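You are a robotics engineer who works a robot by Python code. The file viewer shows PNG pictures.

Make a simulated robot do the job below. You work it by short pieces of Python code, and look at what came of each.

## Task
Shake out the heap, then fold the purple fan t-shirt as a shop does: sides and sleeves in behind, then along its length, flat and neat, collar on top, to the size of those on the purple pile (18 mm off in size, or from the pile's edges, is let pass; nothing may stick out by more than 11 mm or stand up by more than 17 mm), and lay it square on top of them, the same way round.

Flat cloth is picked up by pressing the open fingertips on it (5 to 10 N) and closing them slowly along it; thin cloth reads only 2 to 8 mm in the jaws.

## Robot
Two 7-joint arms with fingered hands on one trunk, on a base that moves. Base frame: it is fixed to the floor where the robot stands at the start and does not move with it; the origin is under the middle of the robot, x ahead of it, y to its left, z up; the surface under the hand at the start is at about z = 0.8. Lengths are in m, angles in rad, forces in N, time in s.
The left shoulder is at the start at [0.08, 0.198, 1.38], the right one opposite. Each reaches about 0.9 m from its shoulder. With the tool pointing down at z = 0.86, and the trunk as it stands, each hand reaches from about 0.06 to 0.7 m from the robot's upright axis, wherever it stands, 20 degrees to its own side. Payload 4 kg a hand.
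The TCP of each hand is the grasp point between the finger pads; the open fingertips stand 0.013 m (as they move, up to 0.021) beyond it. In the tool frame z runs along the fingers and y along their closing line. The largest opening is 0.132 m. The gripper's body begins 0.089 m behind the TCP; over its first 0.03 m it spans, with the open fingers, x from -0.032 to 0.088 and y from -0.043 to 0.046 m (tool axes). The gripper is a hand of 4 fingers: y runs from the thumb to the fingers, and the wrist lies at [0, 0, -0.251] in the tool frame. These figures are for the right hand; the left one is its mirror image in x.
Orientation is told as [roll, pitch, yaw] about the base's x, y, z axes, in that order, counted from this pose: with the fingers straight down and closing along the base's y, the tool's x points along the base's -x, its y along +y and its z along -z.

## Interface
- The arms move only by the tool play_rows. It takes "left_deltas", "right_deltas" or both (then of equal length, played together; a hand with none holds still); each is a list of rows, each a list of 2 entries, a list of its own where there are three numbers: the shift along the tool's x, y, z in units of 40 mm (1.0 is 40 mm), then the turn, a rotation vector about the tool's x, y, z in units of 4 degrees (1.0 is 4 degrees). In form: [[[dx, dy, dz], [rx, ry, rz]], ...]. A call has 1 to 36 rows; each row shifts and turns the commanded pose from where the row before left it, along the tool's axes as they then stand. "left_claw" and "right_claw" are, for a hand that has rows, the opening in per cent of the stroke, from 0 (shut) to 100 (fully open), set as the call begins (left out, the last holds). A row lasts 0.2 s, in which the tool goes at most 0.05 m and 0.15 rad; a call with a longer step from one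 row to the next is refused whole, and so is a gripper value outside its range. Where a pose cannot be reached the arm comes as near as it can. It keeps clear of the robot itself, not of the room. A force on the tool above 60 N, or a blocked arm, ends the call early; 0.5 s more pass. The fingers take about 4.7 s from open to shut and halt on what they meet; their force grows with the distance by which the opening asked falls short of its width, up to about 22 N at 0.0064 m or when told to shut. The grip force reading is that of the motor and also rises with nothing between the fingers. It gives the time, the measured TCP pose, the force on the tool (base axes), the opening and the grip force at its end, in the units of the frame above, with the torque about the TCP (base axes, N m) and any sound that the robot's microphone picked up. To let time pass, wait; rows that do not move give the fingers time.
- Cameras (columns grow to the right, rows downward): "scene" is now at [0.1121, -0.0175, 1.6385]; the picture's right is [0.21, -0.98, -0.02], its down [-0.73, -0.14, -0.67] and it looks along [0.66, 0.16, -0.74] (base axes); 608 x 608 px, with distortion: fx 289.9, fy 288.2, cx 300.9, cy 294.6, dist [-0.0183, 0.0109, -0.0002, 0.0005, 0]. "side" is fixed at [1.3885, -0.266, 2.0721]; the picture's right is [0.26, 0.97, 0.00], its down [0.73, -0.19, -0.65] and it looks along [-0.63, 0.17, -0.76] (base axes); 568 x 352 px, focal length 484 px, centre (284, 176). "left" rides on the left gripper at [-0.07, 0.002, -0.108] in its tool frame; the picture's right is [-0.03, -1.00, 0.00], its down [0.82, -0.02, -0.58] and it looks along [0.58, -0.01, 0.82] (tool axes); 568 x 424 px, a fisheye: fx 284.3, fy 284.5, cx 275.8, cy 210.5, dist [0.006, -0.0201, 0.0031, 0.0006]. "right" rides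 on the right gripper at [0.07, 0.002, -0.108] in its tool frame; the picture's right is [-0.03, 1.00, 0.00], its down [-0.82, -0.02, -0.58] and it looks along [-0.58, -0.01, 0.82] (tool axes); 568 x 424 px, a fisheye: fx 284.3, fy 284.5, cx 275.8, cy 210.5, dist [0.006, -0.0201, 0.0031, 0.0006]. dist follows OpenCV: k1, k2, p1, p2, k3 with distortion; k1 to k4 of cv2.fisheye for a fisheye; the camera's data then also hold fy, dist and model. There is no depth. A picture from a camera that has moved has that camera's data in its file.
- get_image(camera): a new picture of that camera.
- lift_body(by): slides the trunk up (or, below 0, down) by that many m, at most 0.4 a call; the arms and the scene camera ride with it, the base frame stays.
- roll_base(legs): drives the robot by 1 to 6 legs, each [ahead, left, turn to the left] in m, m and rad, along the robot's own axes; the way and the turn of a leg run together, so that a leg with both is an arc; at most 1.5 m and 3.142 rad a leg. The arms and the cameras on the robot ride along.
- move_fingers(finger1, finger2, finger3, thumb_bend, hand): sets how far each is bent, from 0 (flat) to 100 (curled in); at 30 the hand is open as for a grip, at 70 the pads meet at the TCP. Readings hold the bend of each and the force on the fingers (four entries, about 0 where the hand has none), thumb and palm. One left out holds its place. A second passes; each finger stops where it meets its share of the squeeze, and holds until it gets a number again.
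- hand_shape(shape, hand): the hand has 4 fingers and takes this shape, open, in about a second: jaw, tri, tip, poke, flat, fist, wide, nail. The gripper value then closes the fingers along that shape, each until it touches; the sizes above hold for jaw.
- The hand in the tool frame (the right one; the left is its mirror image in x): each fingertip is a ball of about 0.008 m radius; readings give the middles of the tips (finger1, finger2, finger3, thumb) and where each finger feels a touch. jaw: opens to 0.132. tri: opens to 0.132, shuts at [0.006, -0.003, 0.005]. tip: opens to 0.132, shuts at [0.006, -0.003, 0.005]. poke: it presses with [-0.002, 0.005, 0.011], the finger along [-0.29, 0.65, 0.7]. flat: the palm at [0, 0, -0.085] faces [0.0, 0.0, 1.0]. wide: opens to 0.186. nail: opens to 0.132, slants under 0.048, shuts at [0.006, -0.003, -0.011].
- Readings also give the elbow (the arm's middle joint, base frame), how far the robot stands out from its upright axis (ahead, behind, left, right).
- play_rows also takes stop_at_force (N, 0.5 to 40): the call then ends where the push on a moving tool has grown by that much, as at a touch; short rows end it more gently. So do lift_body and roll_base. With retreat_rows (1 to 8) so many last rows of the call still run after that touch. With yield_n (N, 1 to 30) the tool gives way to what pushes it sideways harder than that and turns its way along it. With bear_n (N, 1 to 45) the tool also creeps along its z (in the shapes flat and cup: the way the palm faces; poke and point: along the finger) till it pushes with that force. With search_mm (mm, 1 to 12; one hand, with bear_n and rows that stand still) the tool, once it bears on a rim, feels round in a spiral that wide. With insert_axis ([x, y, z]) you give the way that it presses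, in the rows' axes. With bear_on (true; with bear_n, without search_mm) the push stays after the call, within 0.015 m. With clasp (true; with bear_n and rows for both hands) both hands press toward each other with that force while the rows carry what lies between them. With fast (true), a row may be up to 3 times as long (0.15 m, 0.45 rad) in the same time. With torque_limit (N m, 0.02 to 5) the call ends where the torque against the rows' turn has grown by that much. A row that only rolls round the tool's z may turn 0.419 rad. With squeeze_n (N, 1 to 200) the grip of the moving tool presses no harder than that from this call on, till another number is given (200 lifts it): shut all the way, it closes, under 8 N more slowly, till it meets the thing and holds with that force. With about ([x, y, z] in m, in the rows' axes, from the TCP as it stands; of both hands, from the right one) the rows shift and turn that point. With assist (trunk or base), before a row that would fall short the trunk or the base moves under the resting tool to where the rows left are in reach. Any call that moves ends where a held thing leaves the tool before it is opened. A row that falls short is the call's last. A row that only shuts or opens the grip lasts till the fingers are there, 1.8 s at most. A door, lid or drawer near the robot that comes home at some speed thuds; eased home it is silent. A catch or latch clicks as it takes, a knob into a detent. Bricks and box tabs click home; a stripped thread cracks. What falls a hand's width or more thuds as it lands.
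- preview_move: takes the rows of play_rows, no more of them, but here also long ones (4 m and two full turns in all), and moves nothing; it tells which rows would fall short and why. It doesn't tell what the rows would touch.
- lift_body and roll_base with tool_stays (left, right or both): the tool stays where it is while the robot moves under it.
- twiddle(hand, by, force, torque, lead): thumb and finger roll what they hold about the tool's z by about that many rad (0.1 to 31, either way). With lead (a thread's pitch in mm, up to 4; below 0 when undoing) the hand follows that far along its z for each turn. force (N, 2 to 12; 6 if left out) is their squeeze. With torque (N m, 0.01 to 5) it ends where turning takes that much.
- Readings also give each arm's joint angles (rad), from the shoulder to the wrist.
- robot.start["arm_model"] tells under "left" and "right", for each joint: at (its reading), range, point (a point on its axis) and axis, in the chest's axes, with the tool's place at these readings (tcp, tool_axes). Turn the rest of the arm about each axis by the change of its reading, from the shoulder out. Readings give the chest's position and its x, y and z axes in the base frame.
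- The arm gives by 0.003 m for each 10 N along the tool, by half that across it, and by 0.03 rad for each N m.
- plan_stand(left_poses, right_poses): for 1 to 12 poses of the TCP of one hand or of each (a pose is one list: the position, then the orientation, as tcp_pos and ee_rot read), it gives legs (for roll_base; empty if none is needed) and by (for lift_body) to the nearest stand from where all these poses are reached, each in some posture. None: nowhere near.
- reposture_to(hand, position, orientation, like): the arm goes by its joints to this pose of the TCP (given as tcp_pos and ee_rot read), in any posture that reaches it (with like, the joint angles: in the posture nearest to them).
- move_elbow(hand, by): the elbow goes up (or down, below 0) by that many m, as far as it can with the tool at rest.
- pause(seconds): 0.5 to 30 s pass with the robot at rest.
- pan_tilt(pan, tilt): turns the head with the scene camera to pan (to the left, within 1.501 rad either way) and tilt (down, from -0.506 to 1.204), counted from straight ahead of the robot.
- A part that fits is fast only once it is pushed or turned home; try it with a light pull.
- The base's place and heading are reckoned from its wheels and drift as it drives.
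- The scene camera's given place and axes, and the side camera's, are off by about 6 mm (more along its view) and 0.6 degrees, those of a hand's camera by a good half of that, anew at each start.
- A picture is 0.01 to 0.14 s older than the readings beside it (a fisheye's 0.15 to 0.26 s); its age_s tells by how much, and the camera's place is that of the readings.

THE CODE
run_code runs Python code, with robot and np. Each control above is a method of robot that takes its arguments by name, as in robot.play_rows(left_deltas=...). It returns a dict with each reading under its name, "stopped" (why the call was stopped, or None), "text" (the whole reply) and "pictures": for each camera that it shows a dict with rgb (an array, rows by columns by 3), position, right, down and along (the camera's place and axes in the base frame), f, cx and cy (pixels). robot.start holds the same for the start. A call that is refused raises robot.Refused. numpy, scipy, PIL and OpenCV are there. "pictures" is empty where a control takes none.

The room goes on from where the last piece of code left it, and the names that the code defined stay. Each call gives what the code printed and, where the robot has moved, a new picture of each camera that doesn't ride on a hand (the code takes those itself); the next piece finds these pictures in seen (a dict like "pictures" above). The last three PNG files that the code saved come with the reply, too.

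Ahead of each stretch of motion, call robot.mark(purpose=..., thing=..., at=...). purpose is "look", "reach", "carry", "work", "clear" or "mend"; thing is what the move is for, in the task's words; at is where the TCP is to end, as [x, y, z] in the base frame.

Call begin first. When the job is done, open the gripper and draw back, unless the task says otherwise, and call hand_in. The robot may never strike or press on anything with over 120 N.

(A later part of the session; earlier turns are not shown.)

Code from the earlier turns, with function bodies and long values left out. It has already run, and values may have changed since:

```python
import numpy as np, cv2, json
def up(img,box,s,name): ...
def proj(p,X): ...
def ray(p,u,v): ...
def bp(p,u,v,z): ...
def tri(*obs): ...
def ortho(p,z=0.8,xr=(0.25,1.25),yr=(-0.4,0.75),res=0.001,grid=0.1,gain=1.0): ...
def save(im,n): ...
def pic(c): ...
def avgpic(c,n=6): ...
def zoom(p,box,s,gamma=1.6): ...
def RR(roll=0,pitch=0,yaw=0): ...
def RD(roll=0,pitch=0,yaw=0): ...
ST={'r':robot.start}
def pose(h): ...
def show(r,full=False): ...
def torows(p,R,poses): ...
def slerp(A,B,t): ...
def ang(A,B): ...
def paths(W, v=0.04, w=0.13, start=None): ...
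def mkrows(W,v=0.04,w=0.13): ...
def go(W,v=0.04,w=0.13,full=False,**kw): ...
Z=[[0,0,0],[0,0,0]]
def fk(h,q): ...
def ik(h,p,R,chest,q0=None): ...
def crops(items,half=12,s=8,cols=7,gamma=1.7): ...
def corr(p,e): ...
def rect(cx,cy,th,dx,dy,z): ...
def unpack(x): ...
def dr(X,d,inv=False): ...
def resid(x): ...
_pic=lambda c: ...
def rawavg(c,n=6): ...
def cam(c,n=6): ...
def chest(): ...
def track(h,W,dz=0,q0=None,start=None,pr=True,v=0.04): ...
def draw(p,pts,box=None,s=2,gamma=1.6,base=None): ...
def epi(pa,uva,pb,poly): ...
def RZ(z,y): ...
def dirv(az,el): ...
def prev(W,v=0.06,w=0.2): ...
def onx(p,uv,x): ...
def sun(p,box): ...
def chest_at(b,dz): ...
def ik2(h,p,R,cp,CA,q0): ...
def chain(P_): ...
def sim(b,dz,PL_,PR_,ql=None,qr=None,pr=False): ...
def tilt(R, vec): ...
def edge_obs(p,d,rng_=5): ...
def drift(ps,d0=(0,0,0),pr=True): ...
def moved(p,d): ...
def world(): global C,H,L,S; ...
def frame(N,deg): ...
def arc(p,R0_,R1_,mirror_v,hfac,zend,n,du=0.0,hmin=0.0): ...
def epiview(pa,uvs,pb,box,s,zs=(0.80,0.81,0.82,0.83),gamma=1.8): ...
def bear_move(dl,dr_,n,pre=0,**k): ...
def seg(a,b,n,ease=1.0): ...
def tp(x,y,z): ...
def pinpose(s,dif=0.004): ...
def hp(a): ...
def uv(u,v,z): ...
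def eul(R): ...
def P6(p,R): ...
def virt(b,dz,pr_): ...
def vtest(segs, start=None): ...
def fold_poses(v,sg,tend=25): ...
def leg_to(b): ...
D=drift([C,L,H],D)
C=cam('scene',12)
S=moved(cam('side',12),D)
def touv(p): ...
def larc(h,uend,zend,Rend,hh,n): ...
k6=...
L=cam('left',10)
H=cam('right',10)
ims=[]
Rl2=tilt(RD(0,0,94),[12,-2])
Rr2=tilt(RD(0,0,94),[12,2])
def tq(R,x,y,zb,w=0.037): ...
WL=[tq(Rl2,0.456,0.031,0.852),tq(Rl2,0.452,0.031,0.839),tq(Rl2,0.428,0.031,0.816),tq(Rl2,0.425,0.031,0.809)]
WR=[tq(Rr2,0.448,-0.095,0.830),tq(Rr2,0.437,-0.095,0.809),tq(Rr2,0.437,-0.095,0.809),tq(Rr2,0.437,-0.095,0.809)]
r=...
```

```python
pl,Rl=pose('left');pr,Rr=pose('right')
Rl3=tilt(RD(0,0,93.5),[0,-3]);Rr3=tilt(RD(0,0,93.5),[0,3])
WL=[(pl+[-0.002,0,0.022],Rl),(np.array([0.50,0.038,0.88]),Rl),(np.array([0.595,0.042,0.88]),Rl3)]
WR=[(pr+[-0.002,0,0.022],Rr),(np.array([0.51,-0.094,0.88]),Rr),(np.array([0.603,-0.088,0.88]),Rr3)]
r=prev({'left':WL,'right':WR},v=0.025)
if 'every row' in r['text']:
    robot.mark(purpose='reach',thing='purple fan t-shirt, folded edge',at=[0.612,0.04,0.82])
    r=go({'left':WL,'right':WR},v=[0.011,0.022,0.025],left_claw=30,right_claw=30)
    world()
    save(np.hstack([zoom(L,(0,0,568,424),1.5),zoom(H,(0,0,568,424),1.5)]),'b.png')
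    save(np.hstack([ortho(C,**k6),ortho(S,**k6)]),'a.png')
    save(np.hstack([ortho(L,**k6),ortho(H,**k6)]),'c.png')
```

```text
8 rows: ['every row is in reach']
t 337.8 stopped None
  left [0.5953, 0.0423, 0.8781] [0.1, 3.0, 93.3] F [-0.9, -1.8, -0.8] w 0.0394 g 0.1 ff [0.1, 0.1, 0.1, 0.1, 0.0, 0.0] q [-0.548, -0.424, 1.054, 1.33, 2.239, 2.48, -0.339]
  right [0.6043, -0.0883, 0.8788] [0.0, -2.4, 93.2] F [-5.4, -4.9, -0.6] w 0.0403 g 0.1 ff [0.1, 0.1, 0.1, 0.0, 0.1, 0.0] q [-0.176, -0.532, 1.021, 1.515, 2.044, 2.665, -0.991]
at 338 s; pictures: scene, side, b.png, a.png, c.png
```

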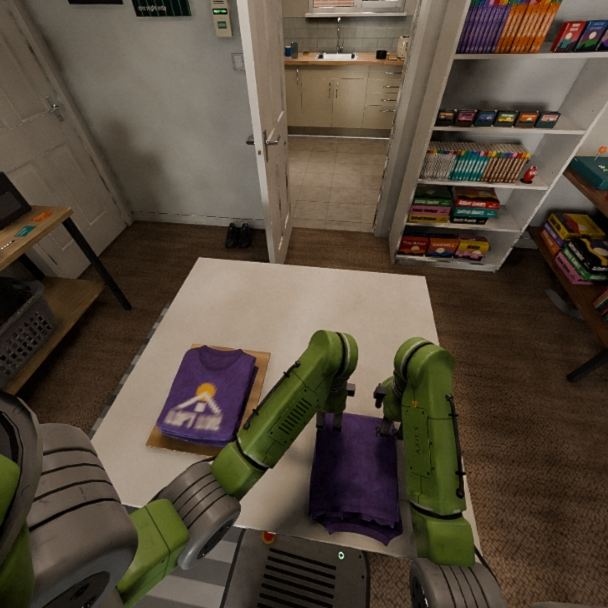

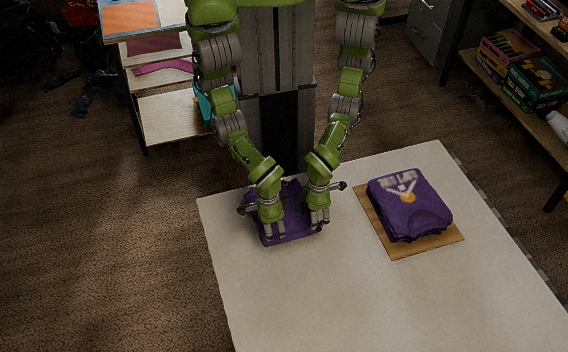

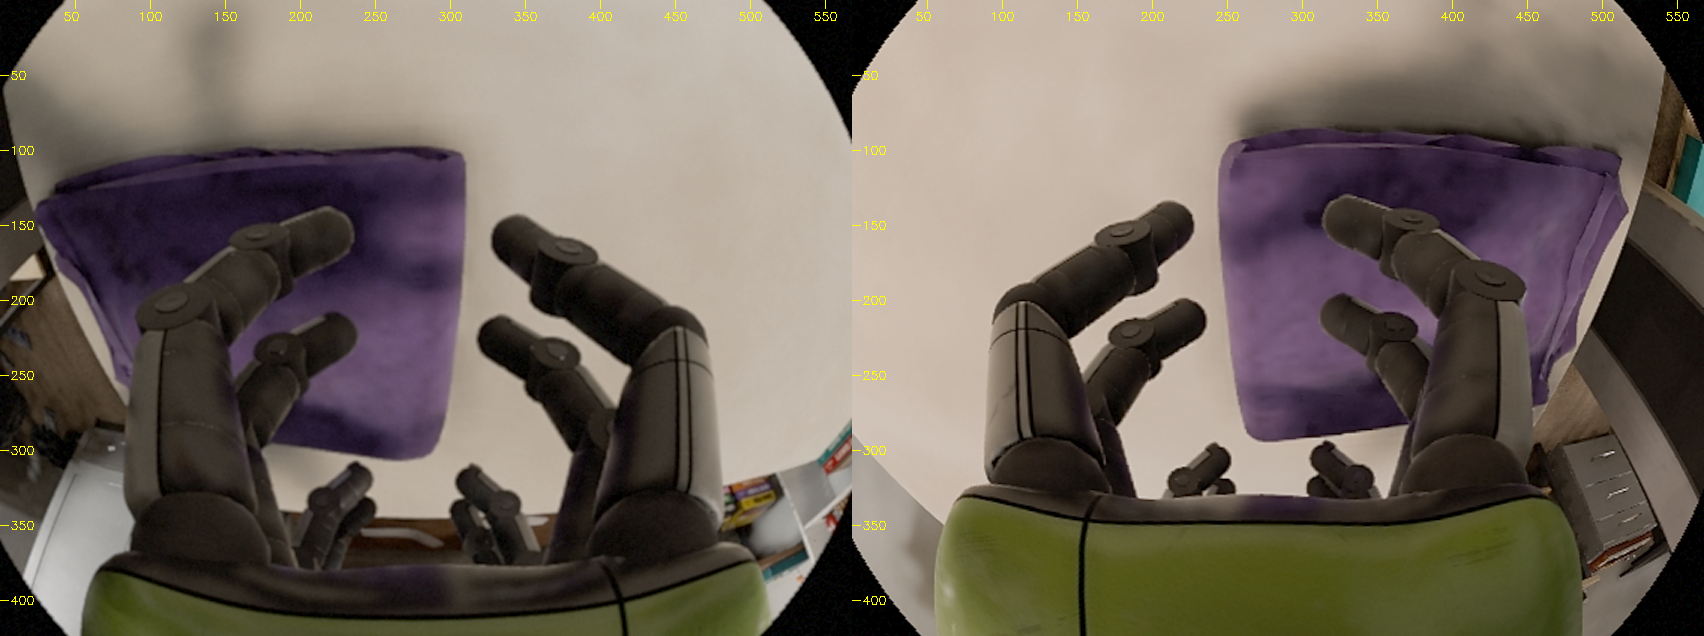

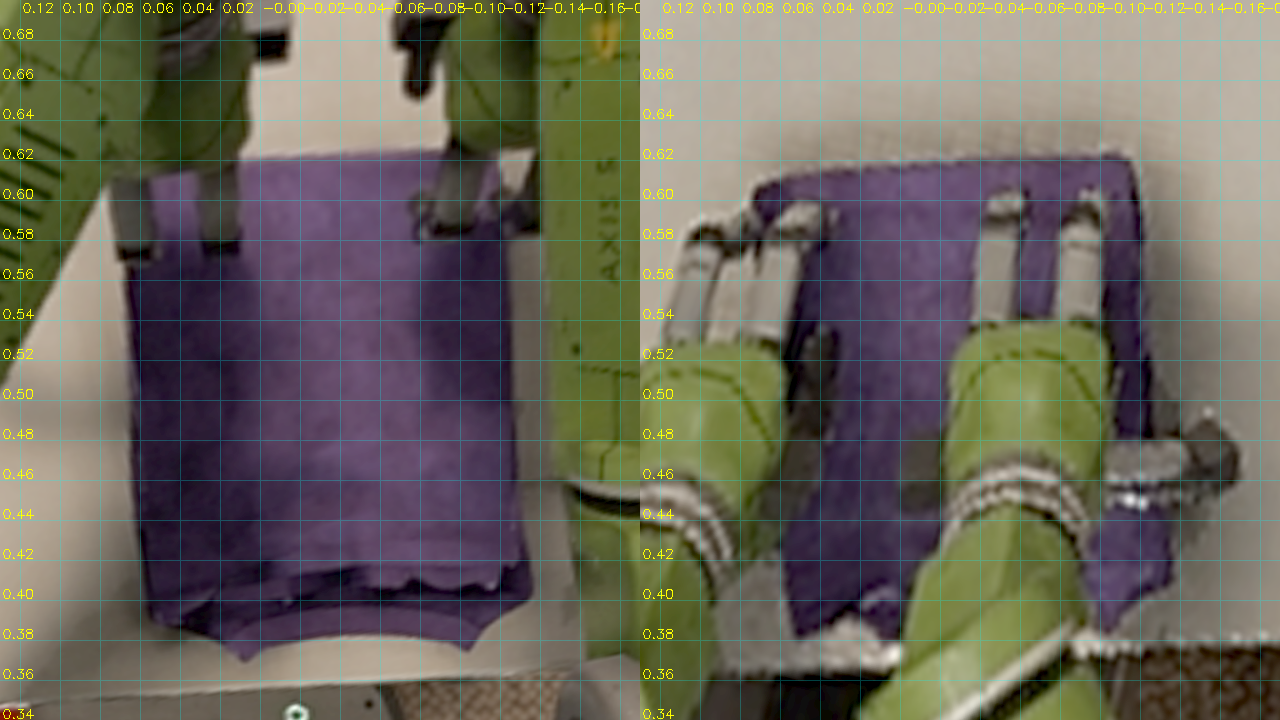

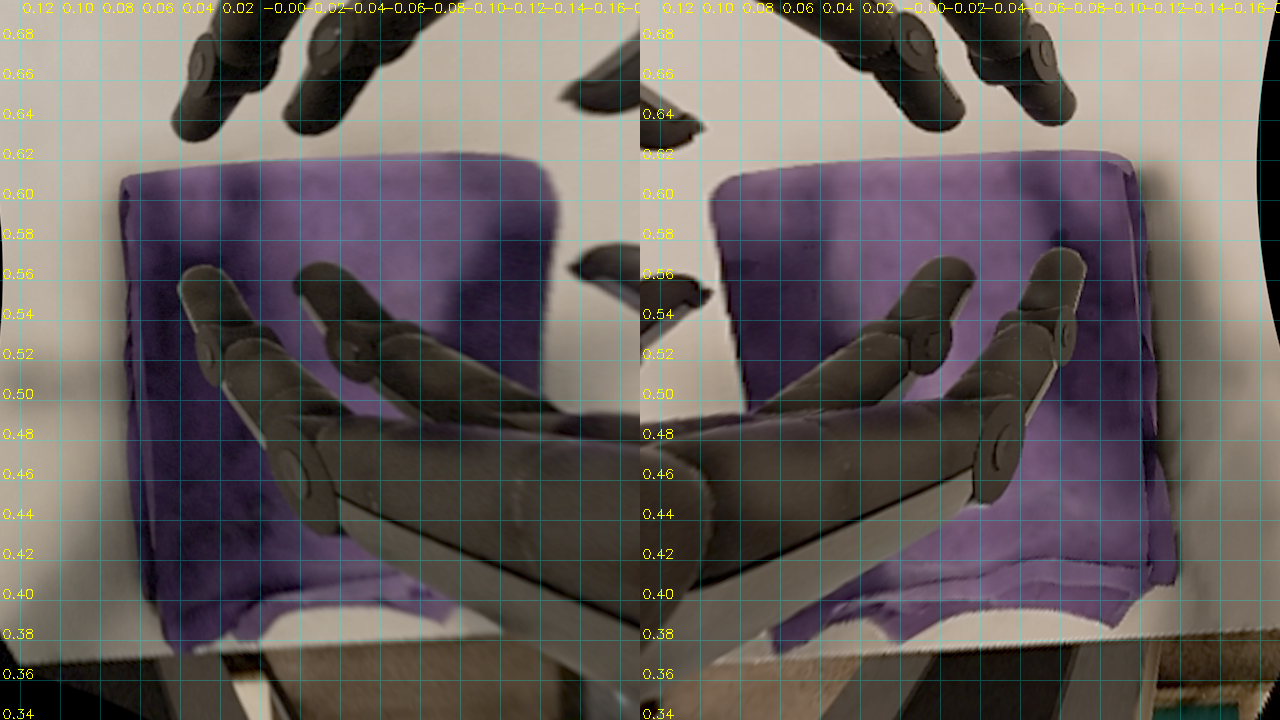

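```python
Np,Up,Vp=frame((0.484,0.352),5.0)
def puv(u,v,z): q=Np+Up*u+Vp*v; q[2]=z; return q
Rp0=RD(0,0,95)
def lay(v,sg,t0,t1):
    inw=-sg*Vp[:2]*3
    return [(puv(u,v,z),tilt(Rp0,inw+Up[:2]*t)) for u,z,t in [(0.14,1.14,t0),(0.27,1.14,t0),(0.2,1.06,t0),(0.12,0.98,(t0+t1)/2),(0.02,0.89,t1),(-0.02,0.90,t1),(-0.03,0.95,t1)]]
for b in [(0.21,0.33,0.0),(0.17,0.33,0.0),(0.13,0.33,0.0),(0.19,0.25,0.15)]:
    for t0,t1 in ((20,30),(25,42)):
        print(b,t0,t1,vtest([(b,0.11,lay(0.0625,1,t0,t1),lay(-0.0625,-1,t0,t1))]))
cb=ST['r']['robot x, y, heading']
for t0 in (15,25):
    up=lambda p,sg:[(np.array(p)+[dx,0,z],tilt(RD(0,0,93.5),[t,-3*sg])) for dx,z,t in [(0,0.11,0),(0,0.2,t0/2),(0.0,0.32,t0)]]
    print(t0,vtest([(cb,0.11,up([0.617,0.038,0.82],1),up([0.626,-0.087,0.82],-1))]))
print(ST['r']['trunk travel left (down, up)'])
```

```text
(0.21, 0.33, 0.0) 20 30 ['every row is in reach']
(0.21, 0.33, 0.0) 25 42 ['every row is in reach']
(0.17, 0.33, 0.0) 20 30 ['every row is in reach']
(0.17, 0.33, 0.0) 25 42 ['every row is in reach']
(0.13, 0.33, 0.0) 20 30 ['every row is in reach']
(0.13, 0.33, 0.0) 25 42 ['every row is in reach']
(0.19, 0.25, 0.15) 20 30 ['every row is in reach']
(0.19, 0.25, 0.15) 25 42 ['every row is in reach']
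15 ['every row is in reach']
25 ['every row is in reach']
[-0.725, 0.115]
at 338 s; pictures: scene, side
```

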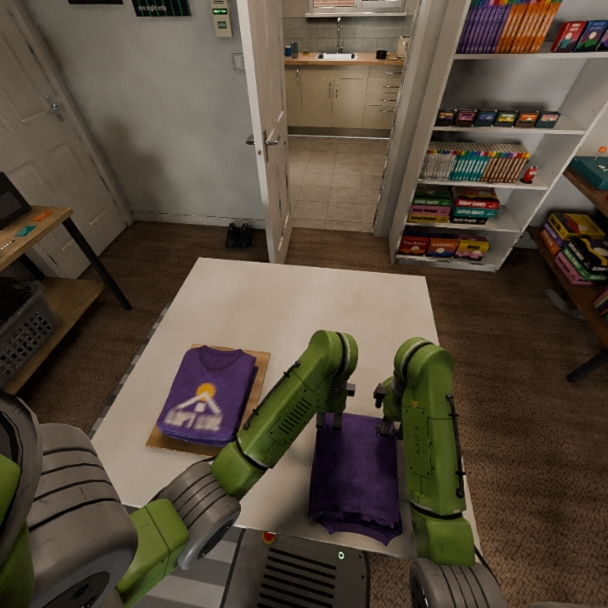

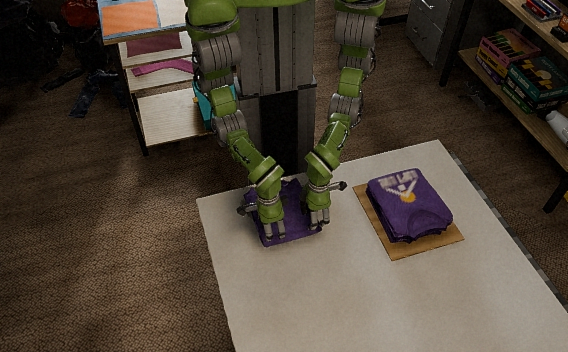

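```python
RLg=tilt(RD(0,0,94),[-4,-2.5]);RRg=tilt(RD(0,0,93),[-4,2.5])
GL=np.array([0.616,0.038,0.826]);GR=np.array([0.625,-0.087,0.826])
WL=[(GL+[0,0,0.024],RLg),(GL,RLg)];WR=[(GR+[0,0,0.024],RRg),(GR,RRg)]
r=prev({'left':WL,'right':WR},v=0.012)
if 'every row' in r['text']:
    r=go({'left':WL,'right':WR},v=[0.014,0.009])
    r=show(robot.play_rows(left_deltas=[Z]*8,right_deltas=[Z]*8,bear_n=6))
    L=cam('left',3);H=cam('right',3)
    save(np.hstack([zoom(L,(0,0,568,424),1.5),zoom(H,(0,0,568,424),1.5)]),'b.png')
```

```text
5 rows: ['every row is in reach']
t 340.1 stopped None
  left [0.6156, 0.0379, 0.8268] [4.4, 2.4, 94.4] F [0.8, -3.4, -0.3] w 0.0401 g 0.0 ff [0.0, 0.0, 0.1, 0.1, 0.0, 0.0] q [-0.511, -0.241, 0.866, 1.199, 2.365, 2.351, -0.262]
  right [0.624, -0.0874, 0.8266] [3.8, -2.7, 93.0] F [-4.1, -6.4, 1.5] w 0.0401 g 0.1 ff [0.0, 0.0, 0.0, 0.0, 0.1, 0.0] q [-0.157, -0.346, 0.817, 1.407, 2.173, 2.524, -0.89]
t 342.3 stopped None
  left [0.6147, 0.0372, 0.8204] [4.6, 2.4, 94.4] F [0.2, -2.6, 6.3] w 0.0392 g 0.1 ff [0.0, 0.0, 0.0, 0.1, 0.1, 0.0] q [-0.513, -0.23, 0.843, 1.196, 2.382, 2.328, -0.244]
  right [0.6237, -0.0871, 0.8207] [3.9, -2.6, 93.0] F [-5.1, -6.0, 5.0] w 0.0407 g 0.0 ff [0.0, 0.0, 0.0, 0.1, 0.1, 0.0] q [-0.157, -0.333, 0.792, 1.405, 2.192, 2.499, -0.871]
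at 342 s; pictures: scene, side, b.png
```

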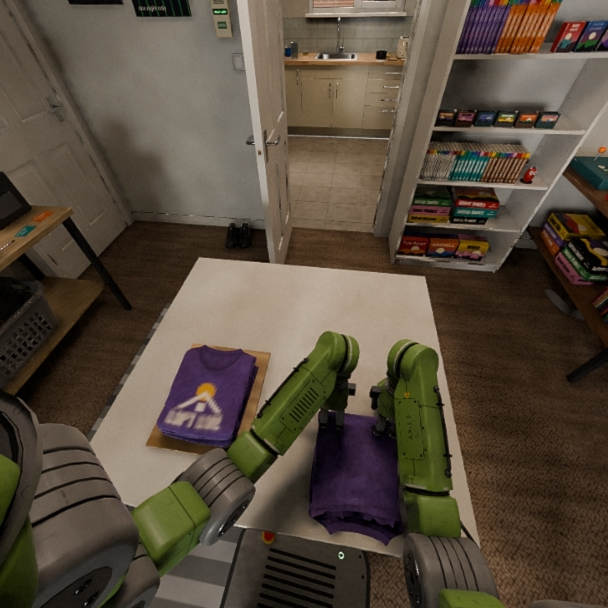

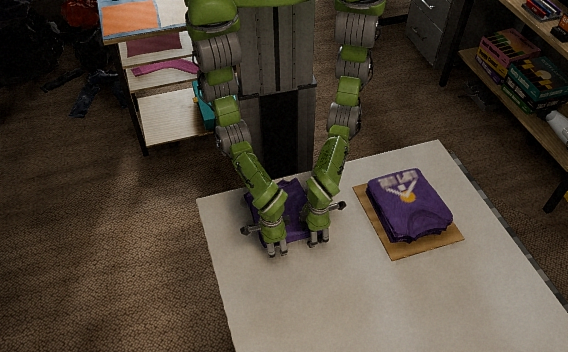

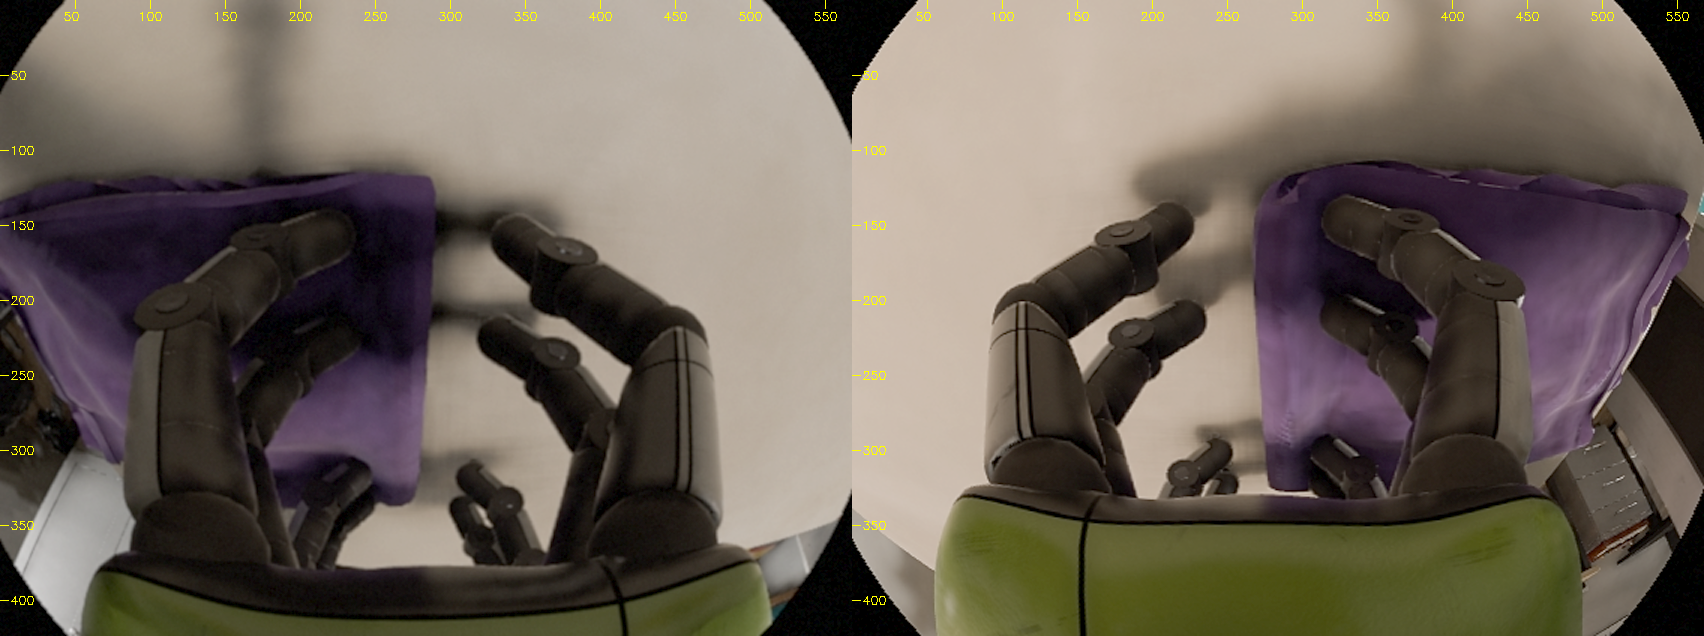

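```python
r=show(robot.play_rows(left_deltas=[Z]*9,right_deltas=[Z]*9,bear_n=6,left_claw=0,right_claw=0))
world()
save(np.hstack([zoom(L,(0,0,568,424),1.5),zoom(H,(0,0,568,424),1.5)]),'b.png')
save(np.hstack([ortho(C,**k6),ortho(S,**k6)]),'a.png')
save(np.hstack([zoom(L,(180,90,370,370),3.2,2.2),zoom(H,(180,90,370,370),3.2,2.2)]),'c.png')
```

```text
t 346.4 stopped None
  left [0.6151, 0.037, 0.8219] [4.4, 2.5, 94.5] F [-0.5, -3.5, 6.7] w 0.0 g 21.7 ff [0.0, 0.0, 0.0, 0.1, 0.0, 0.0] q [-0.513, -0.23, 0.845, 1.199, 2.382, 2.328, -0.246]
  right [0.6235, -0.0869, 0.8222] [3.8, -3.0, 92.9] F [-6.7, -6.2, 7.0] w 0.0 g 22.3 ff [0.1, 0.0, 0.0, 0.1, 0.0, 0.1] q [-0.154, -0.335, 0.796, 1.405, 2.194, 2.503, -0.874]
at 346 s; pictures: scene, side, b.png, a.png, c.png
```

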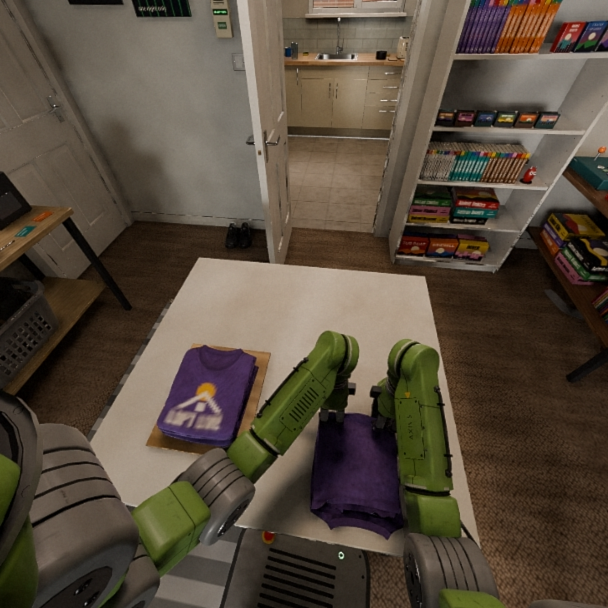

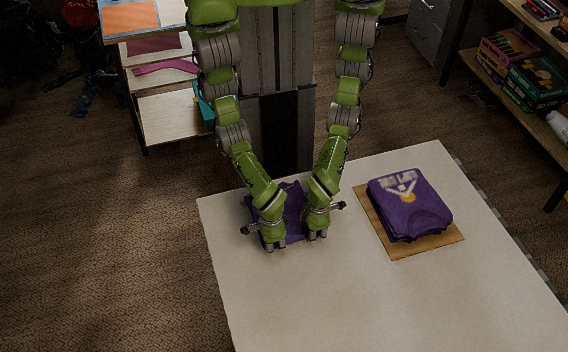

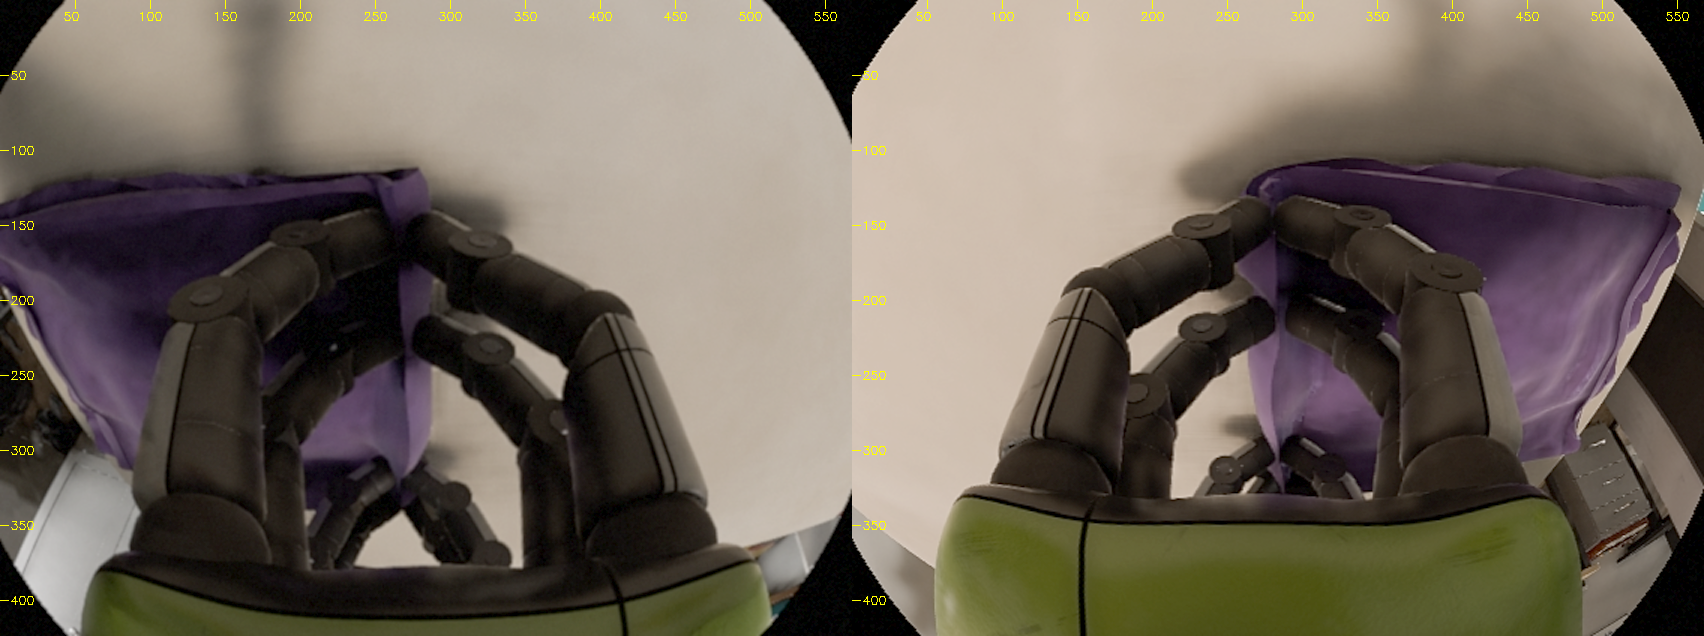

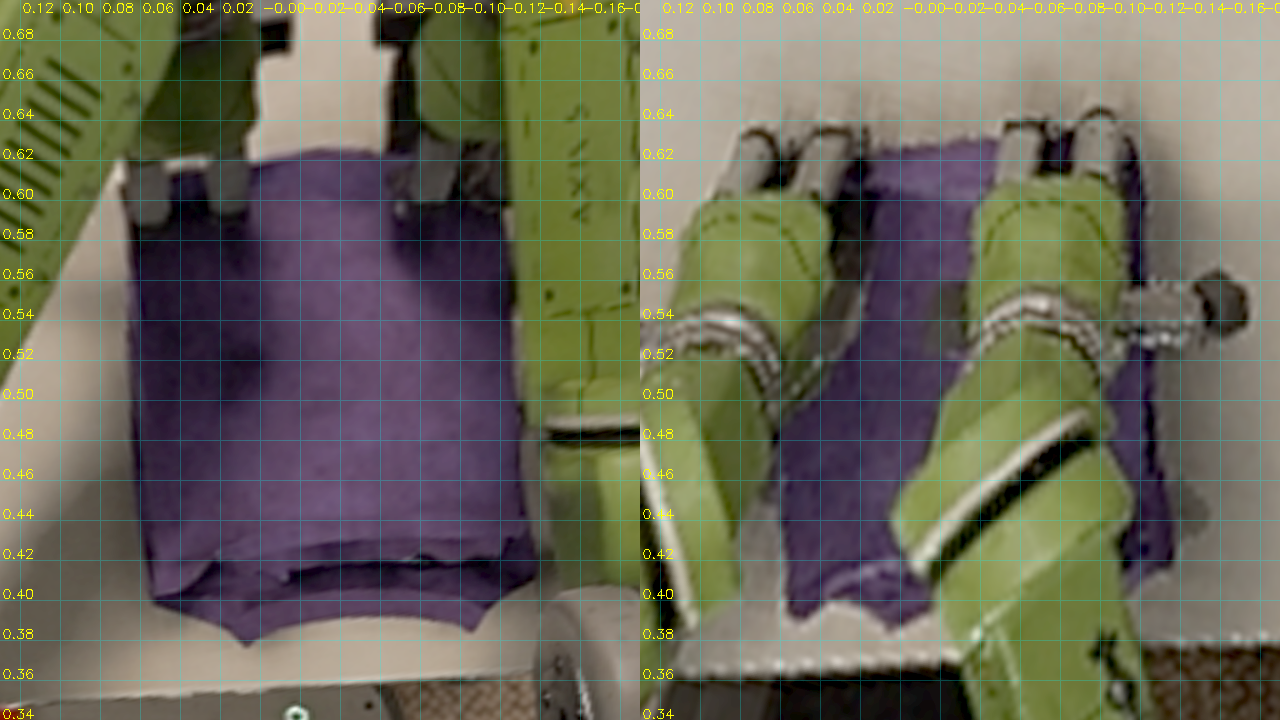

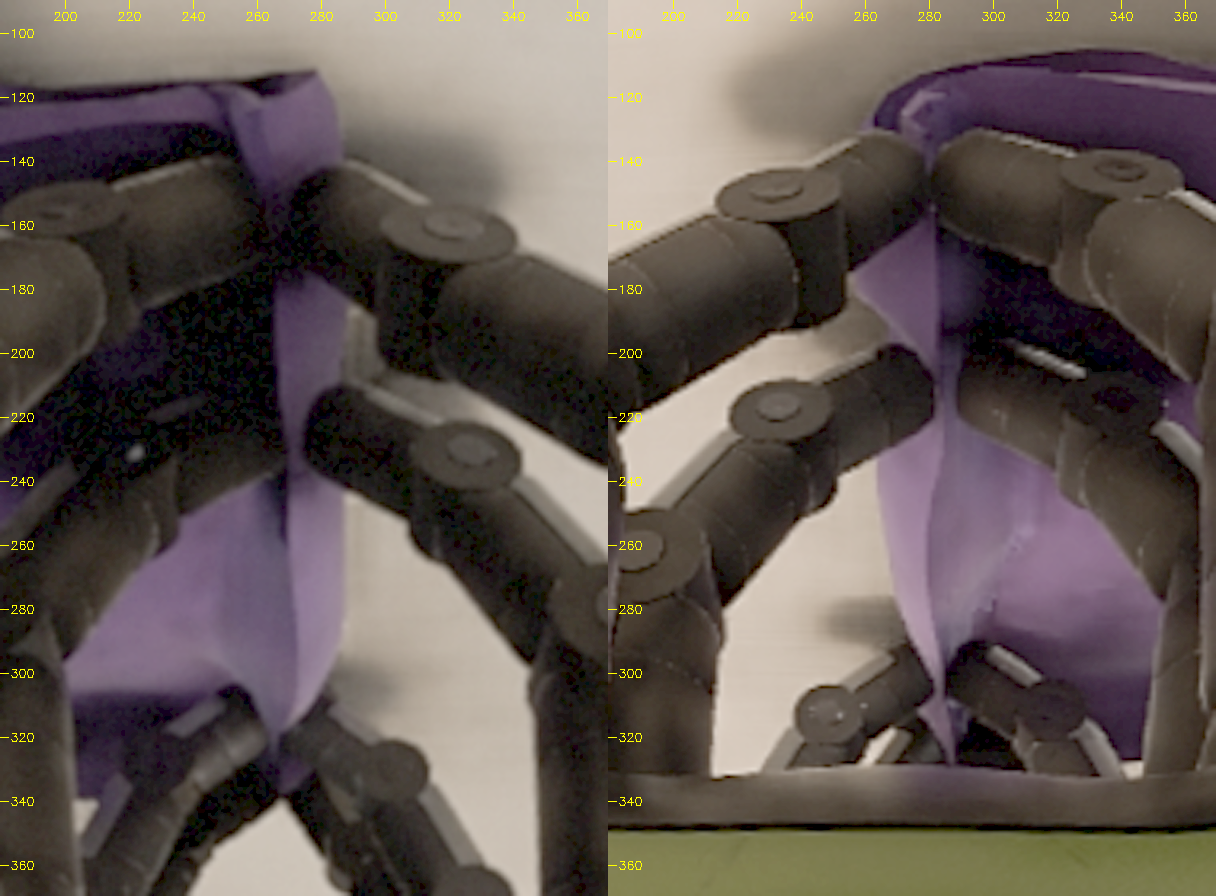

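```python
pl,Rl=pose('left');pr,Rr=pose('right')
RLc=tilt(RD(0,0,94.5),[0,-2.5]);RRc=tilt(RD(0,0,93),[0,2.5])
robot.mark(purpose='carry',thing='purple fan t-shirt, folded, to the pile',at=[0.60,0.037,1.14])
r=go({'left':[(pl+[-0.002,0,0.015],Rl),(pl+[-0.015,-0.001,0.065],RLc)],'right':[(pr+[-0.002,0,0.015],Rr),(pr+[-0.015,-0.001,0.065],RRc)]},v=[0.005,0.011])
world()
save(np.hstack([zoom(L,(0,0,568,424),1.5),zoom(H,(0,0,568,424),1.5)]),'b.png')
save(np.hstack([zoom(C,(290,380,420,560),4.5),cv2.resize(zoom(S,(230,160,350,270),6),(884,810))]),'a.png')
save(np.hstack([zoom(L,(180,90,370,370),3.2,2.2),zoom(H,(180,90,370,370),3.2,2.2)]),'c.png')
```

```text
t 348.7 stopped None
  left [0.5996, 0.0362, 0.8848] [0.5, 2.4, 94.3] F [-1.1, -4.0, -1.5] w 0.0 g 22.4 ff [0.1, 0.1, 0.0, 0.1, 0.0, 0.2] q [-0.56, -0.382, 1.044, 1.297, 2.217, 2.501, -0.326]
  right [0.6084, -0.0883, 0.8842] [-0.1, -2.3, 93.1] F [-4.9, -5.6, 0.3] w 0.0 g 21.6 ff [0.0, 0.1, 0.0, 0.0, 0.0, 0.0] q [-0.176, -0.515, 1.016, 1.501, 2.047, 2.66, -0.986]
at 349 s; pictures: scene, side, b.png, a.png, c.png
```

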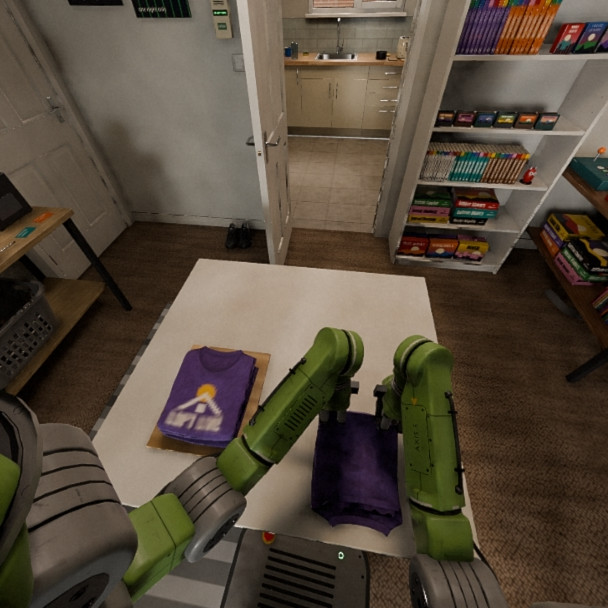

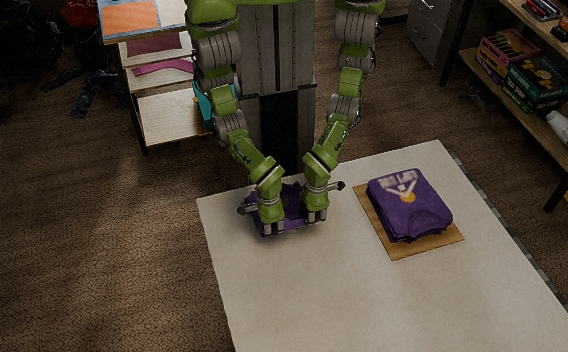

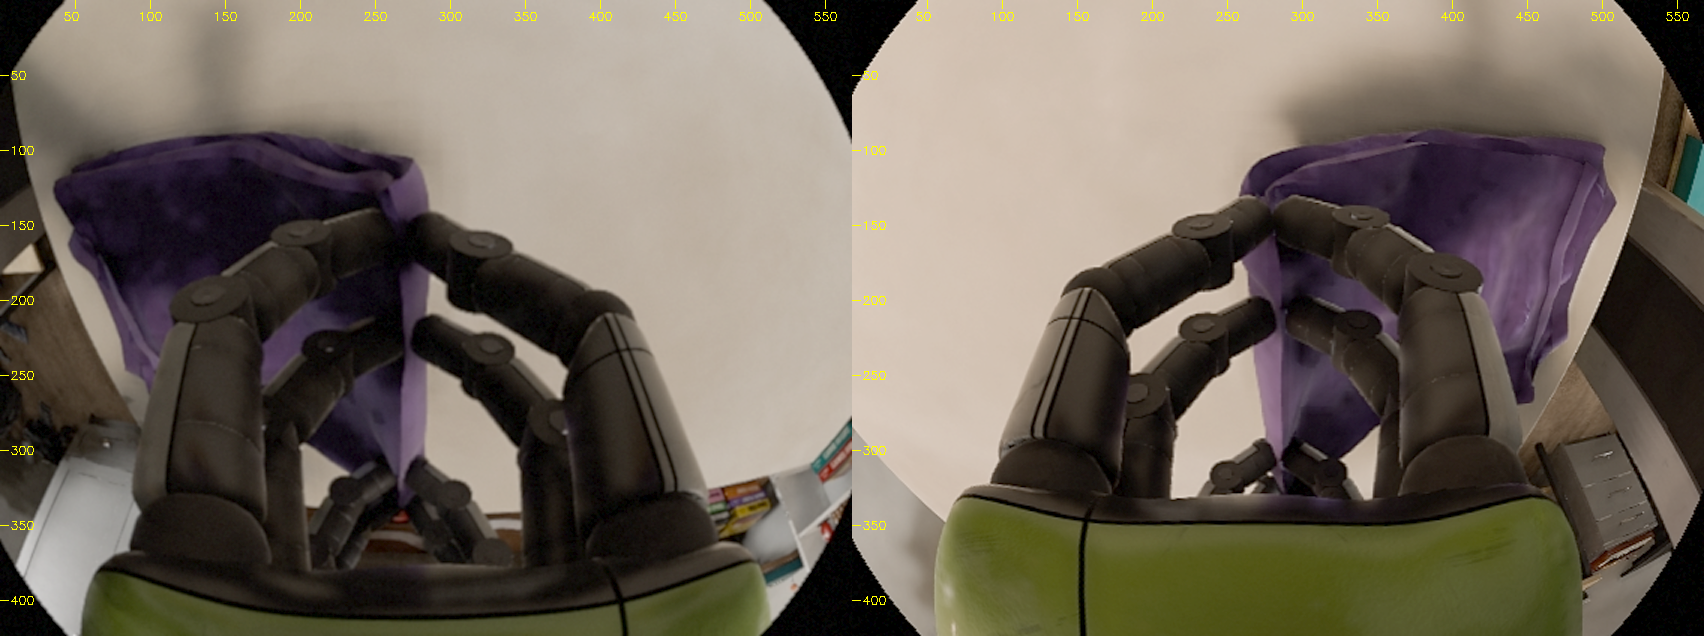

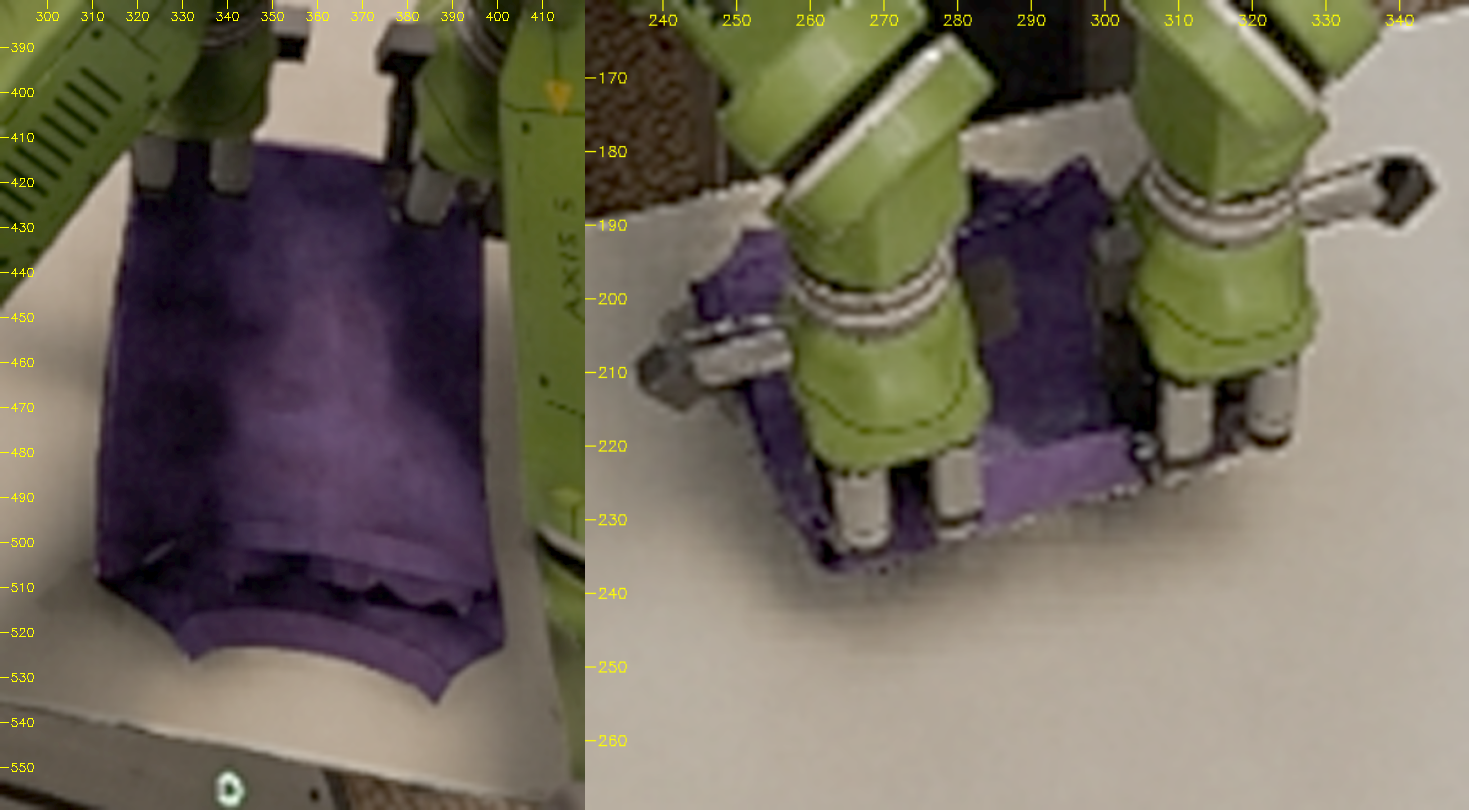

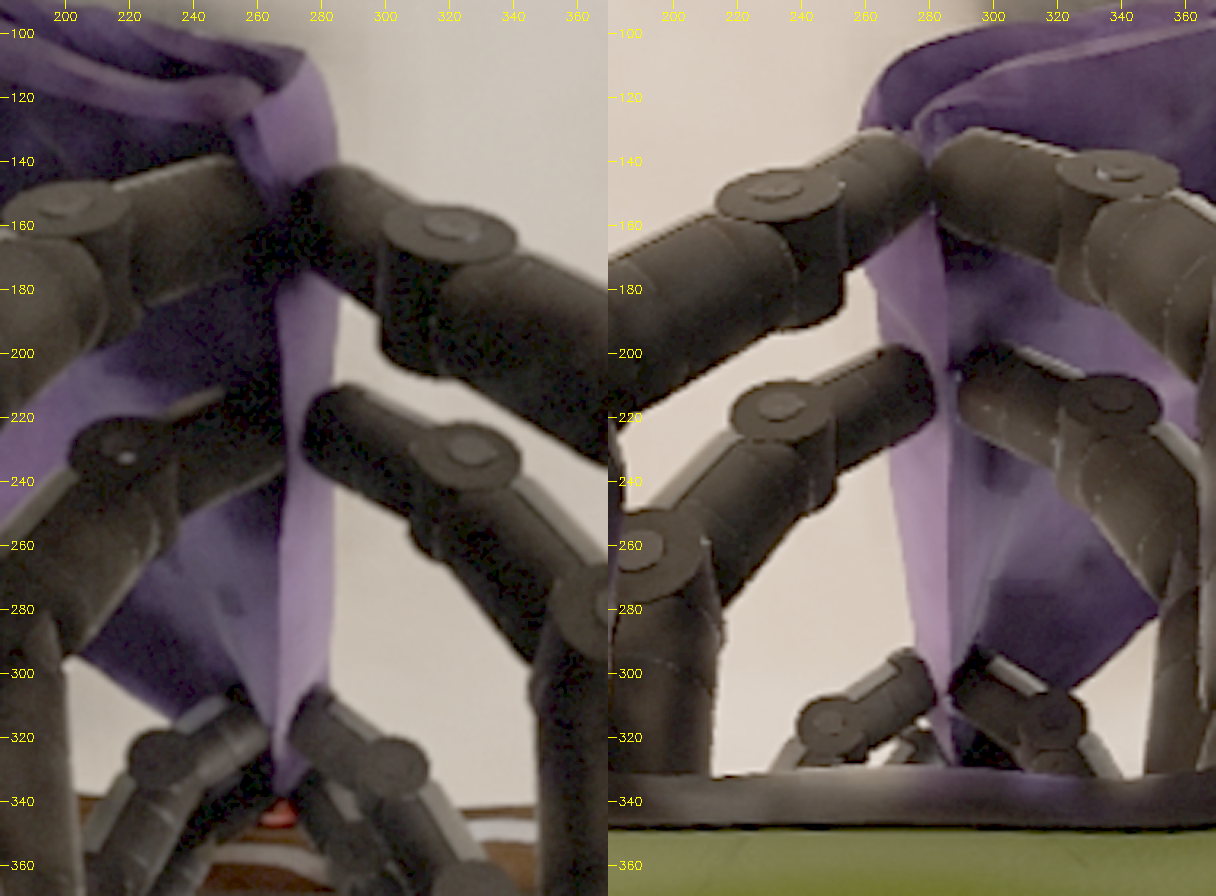

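```python
show(robot.lift_body(by=0.11))
pl,Rl=pose('left');pr,Rr=pose('right')
RLh=tilt(RD(0,0,94.5),[15,-2.5]);RRh=tilt(RD(0,0,93),[15,2.5])
WL=[(np.array([0.585,0.035,1.06]),slerp(Rl,RLh,0.4)),(np.array([0.595,0.036,1.165]),RLh)]
WR=[(np.array([0.594,-0.089,1.06]),slerp(Rr,RRh,0.4)),(np.array([0.604,-0.088,1.165]),RRh)]
r=prev({'left':WL,'right':WR},v=0.015)
if 'every row' in r['text']:
    r=go({'left':WL,'right':WR},v=[0.013,0.015])
world()
save(np.hstack([zoom(L,(0,0,568,424),1.5),zoom(H,(0,0,568,424),1.5)]),'b.png')
save(np.hstack([zoom(C,(270,340,450,540),4),cv2.resize(zoom(S,(220,110,370,260),6),(800,800))]),'a.png')
```

```text
t 350.8 stopped None
  left [0.5997, 0.036, 0.9941] [0.6, 2.3, 94.4] F [0.4, -3.2, -0.6] w 0.0 g 22.0 ff [0.0, 0.1, 0.1, 0.1, 0.1, 0.1] q [-0.555, -0.401, 1.08, 1.283, 2.215, 2.503, -0.333]
  right [0.6084, -0.088, 0.9946] [-0.2, -2.4, 93.0] F [-4.5, -5.7, -0.3] w 0.0 g 21.8 ff [0.0, 0.1, 0.1, 0.0, 0.1, 0.1] q [-0.183, -0.539, 1.065, 1.477, 2.054, 2.655, -0.972]
13 rows: ['every row is in reach']
t 355.3 stopped None
  left [0.5942, 0.0364, 1.1657] [-15.0, 3.4, 93.7] F [-0.2, -3.8, -0.1] w 0.0 g 21.7 ff [0.1, 0.0, 0.1, 0.1, 0.0, 0.1] q [-0.672, -0.695, 1.635, 1.353, 1.777, 2.796, -0.56]
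  right [0.6041, -0.0876, 1.1657] [-15.3, -1.7, 93.2] F [-3.0, -3.2, -1.3] w 0.0 g 21.6 ff [0.1, 0.0, 0.0, 0.0, 0.0, 0.0] q [-0.248, -0.927, 1.667, 1.576, 1.833, 2.824, -1.098]
at 356 s; pictures: scene, side, b.png, a.png
```

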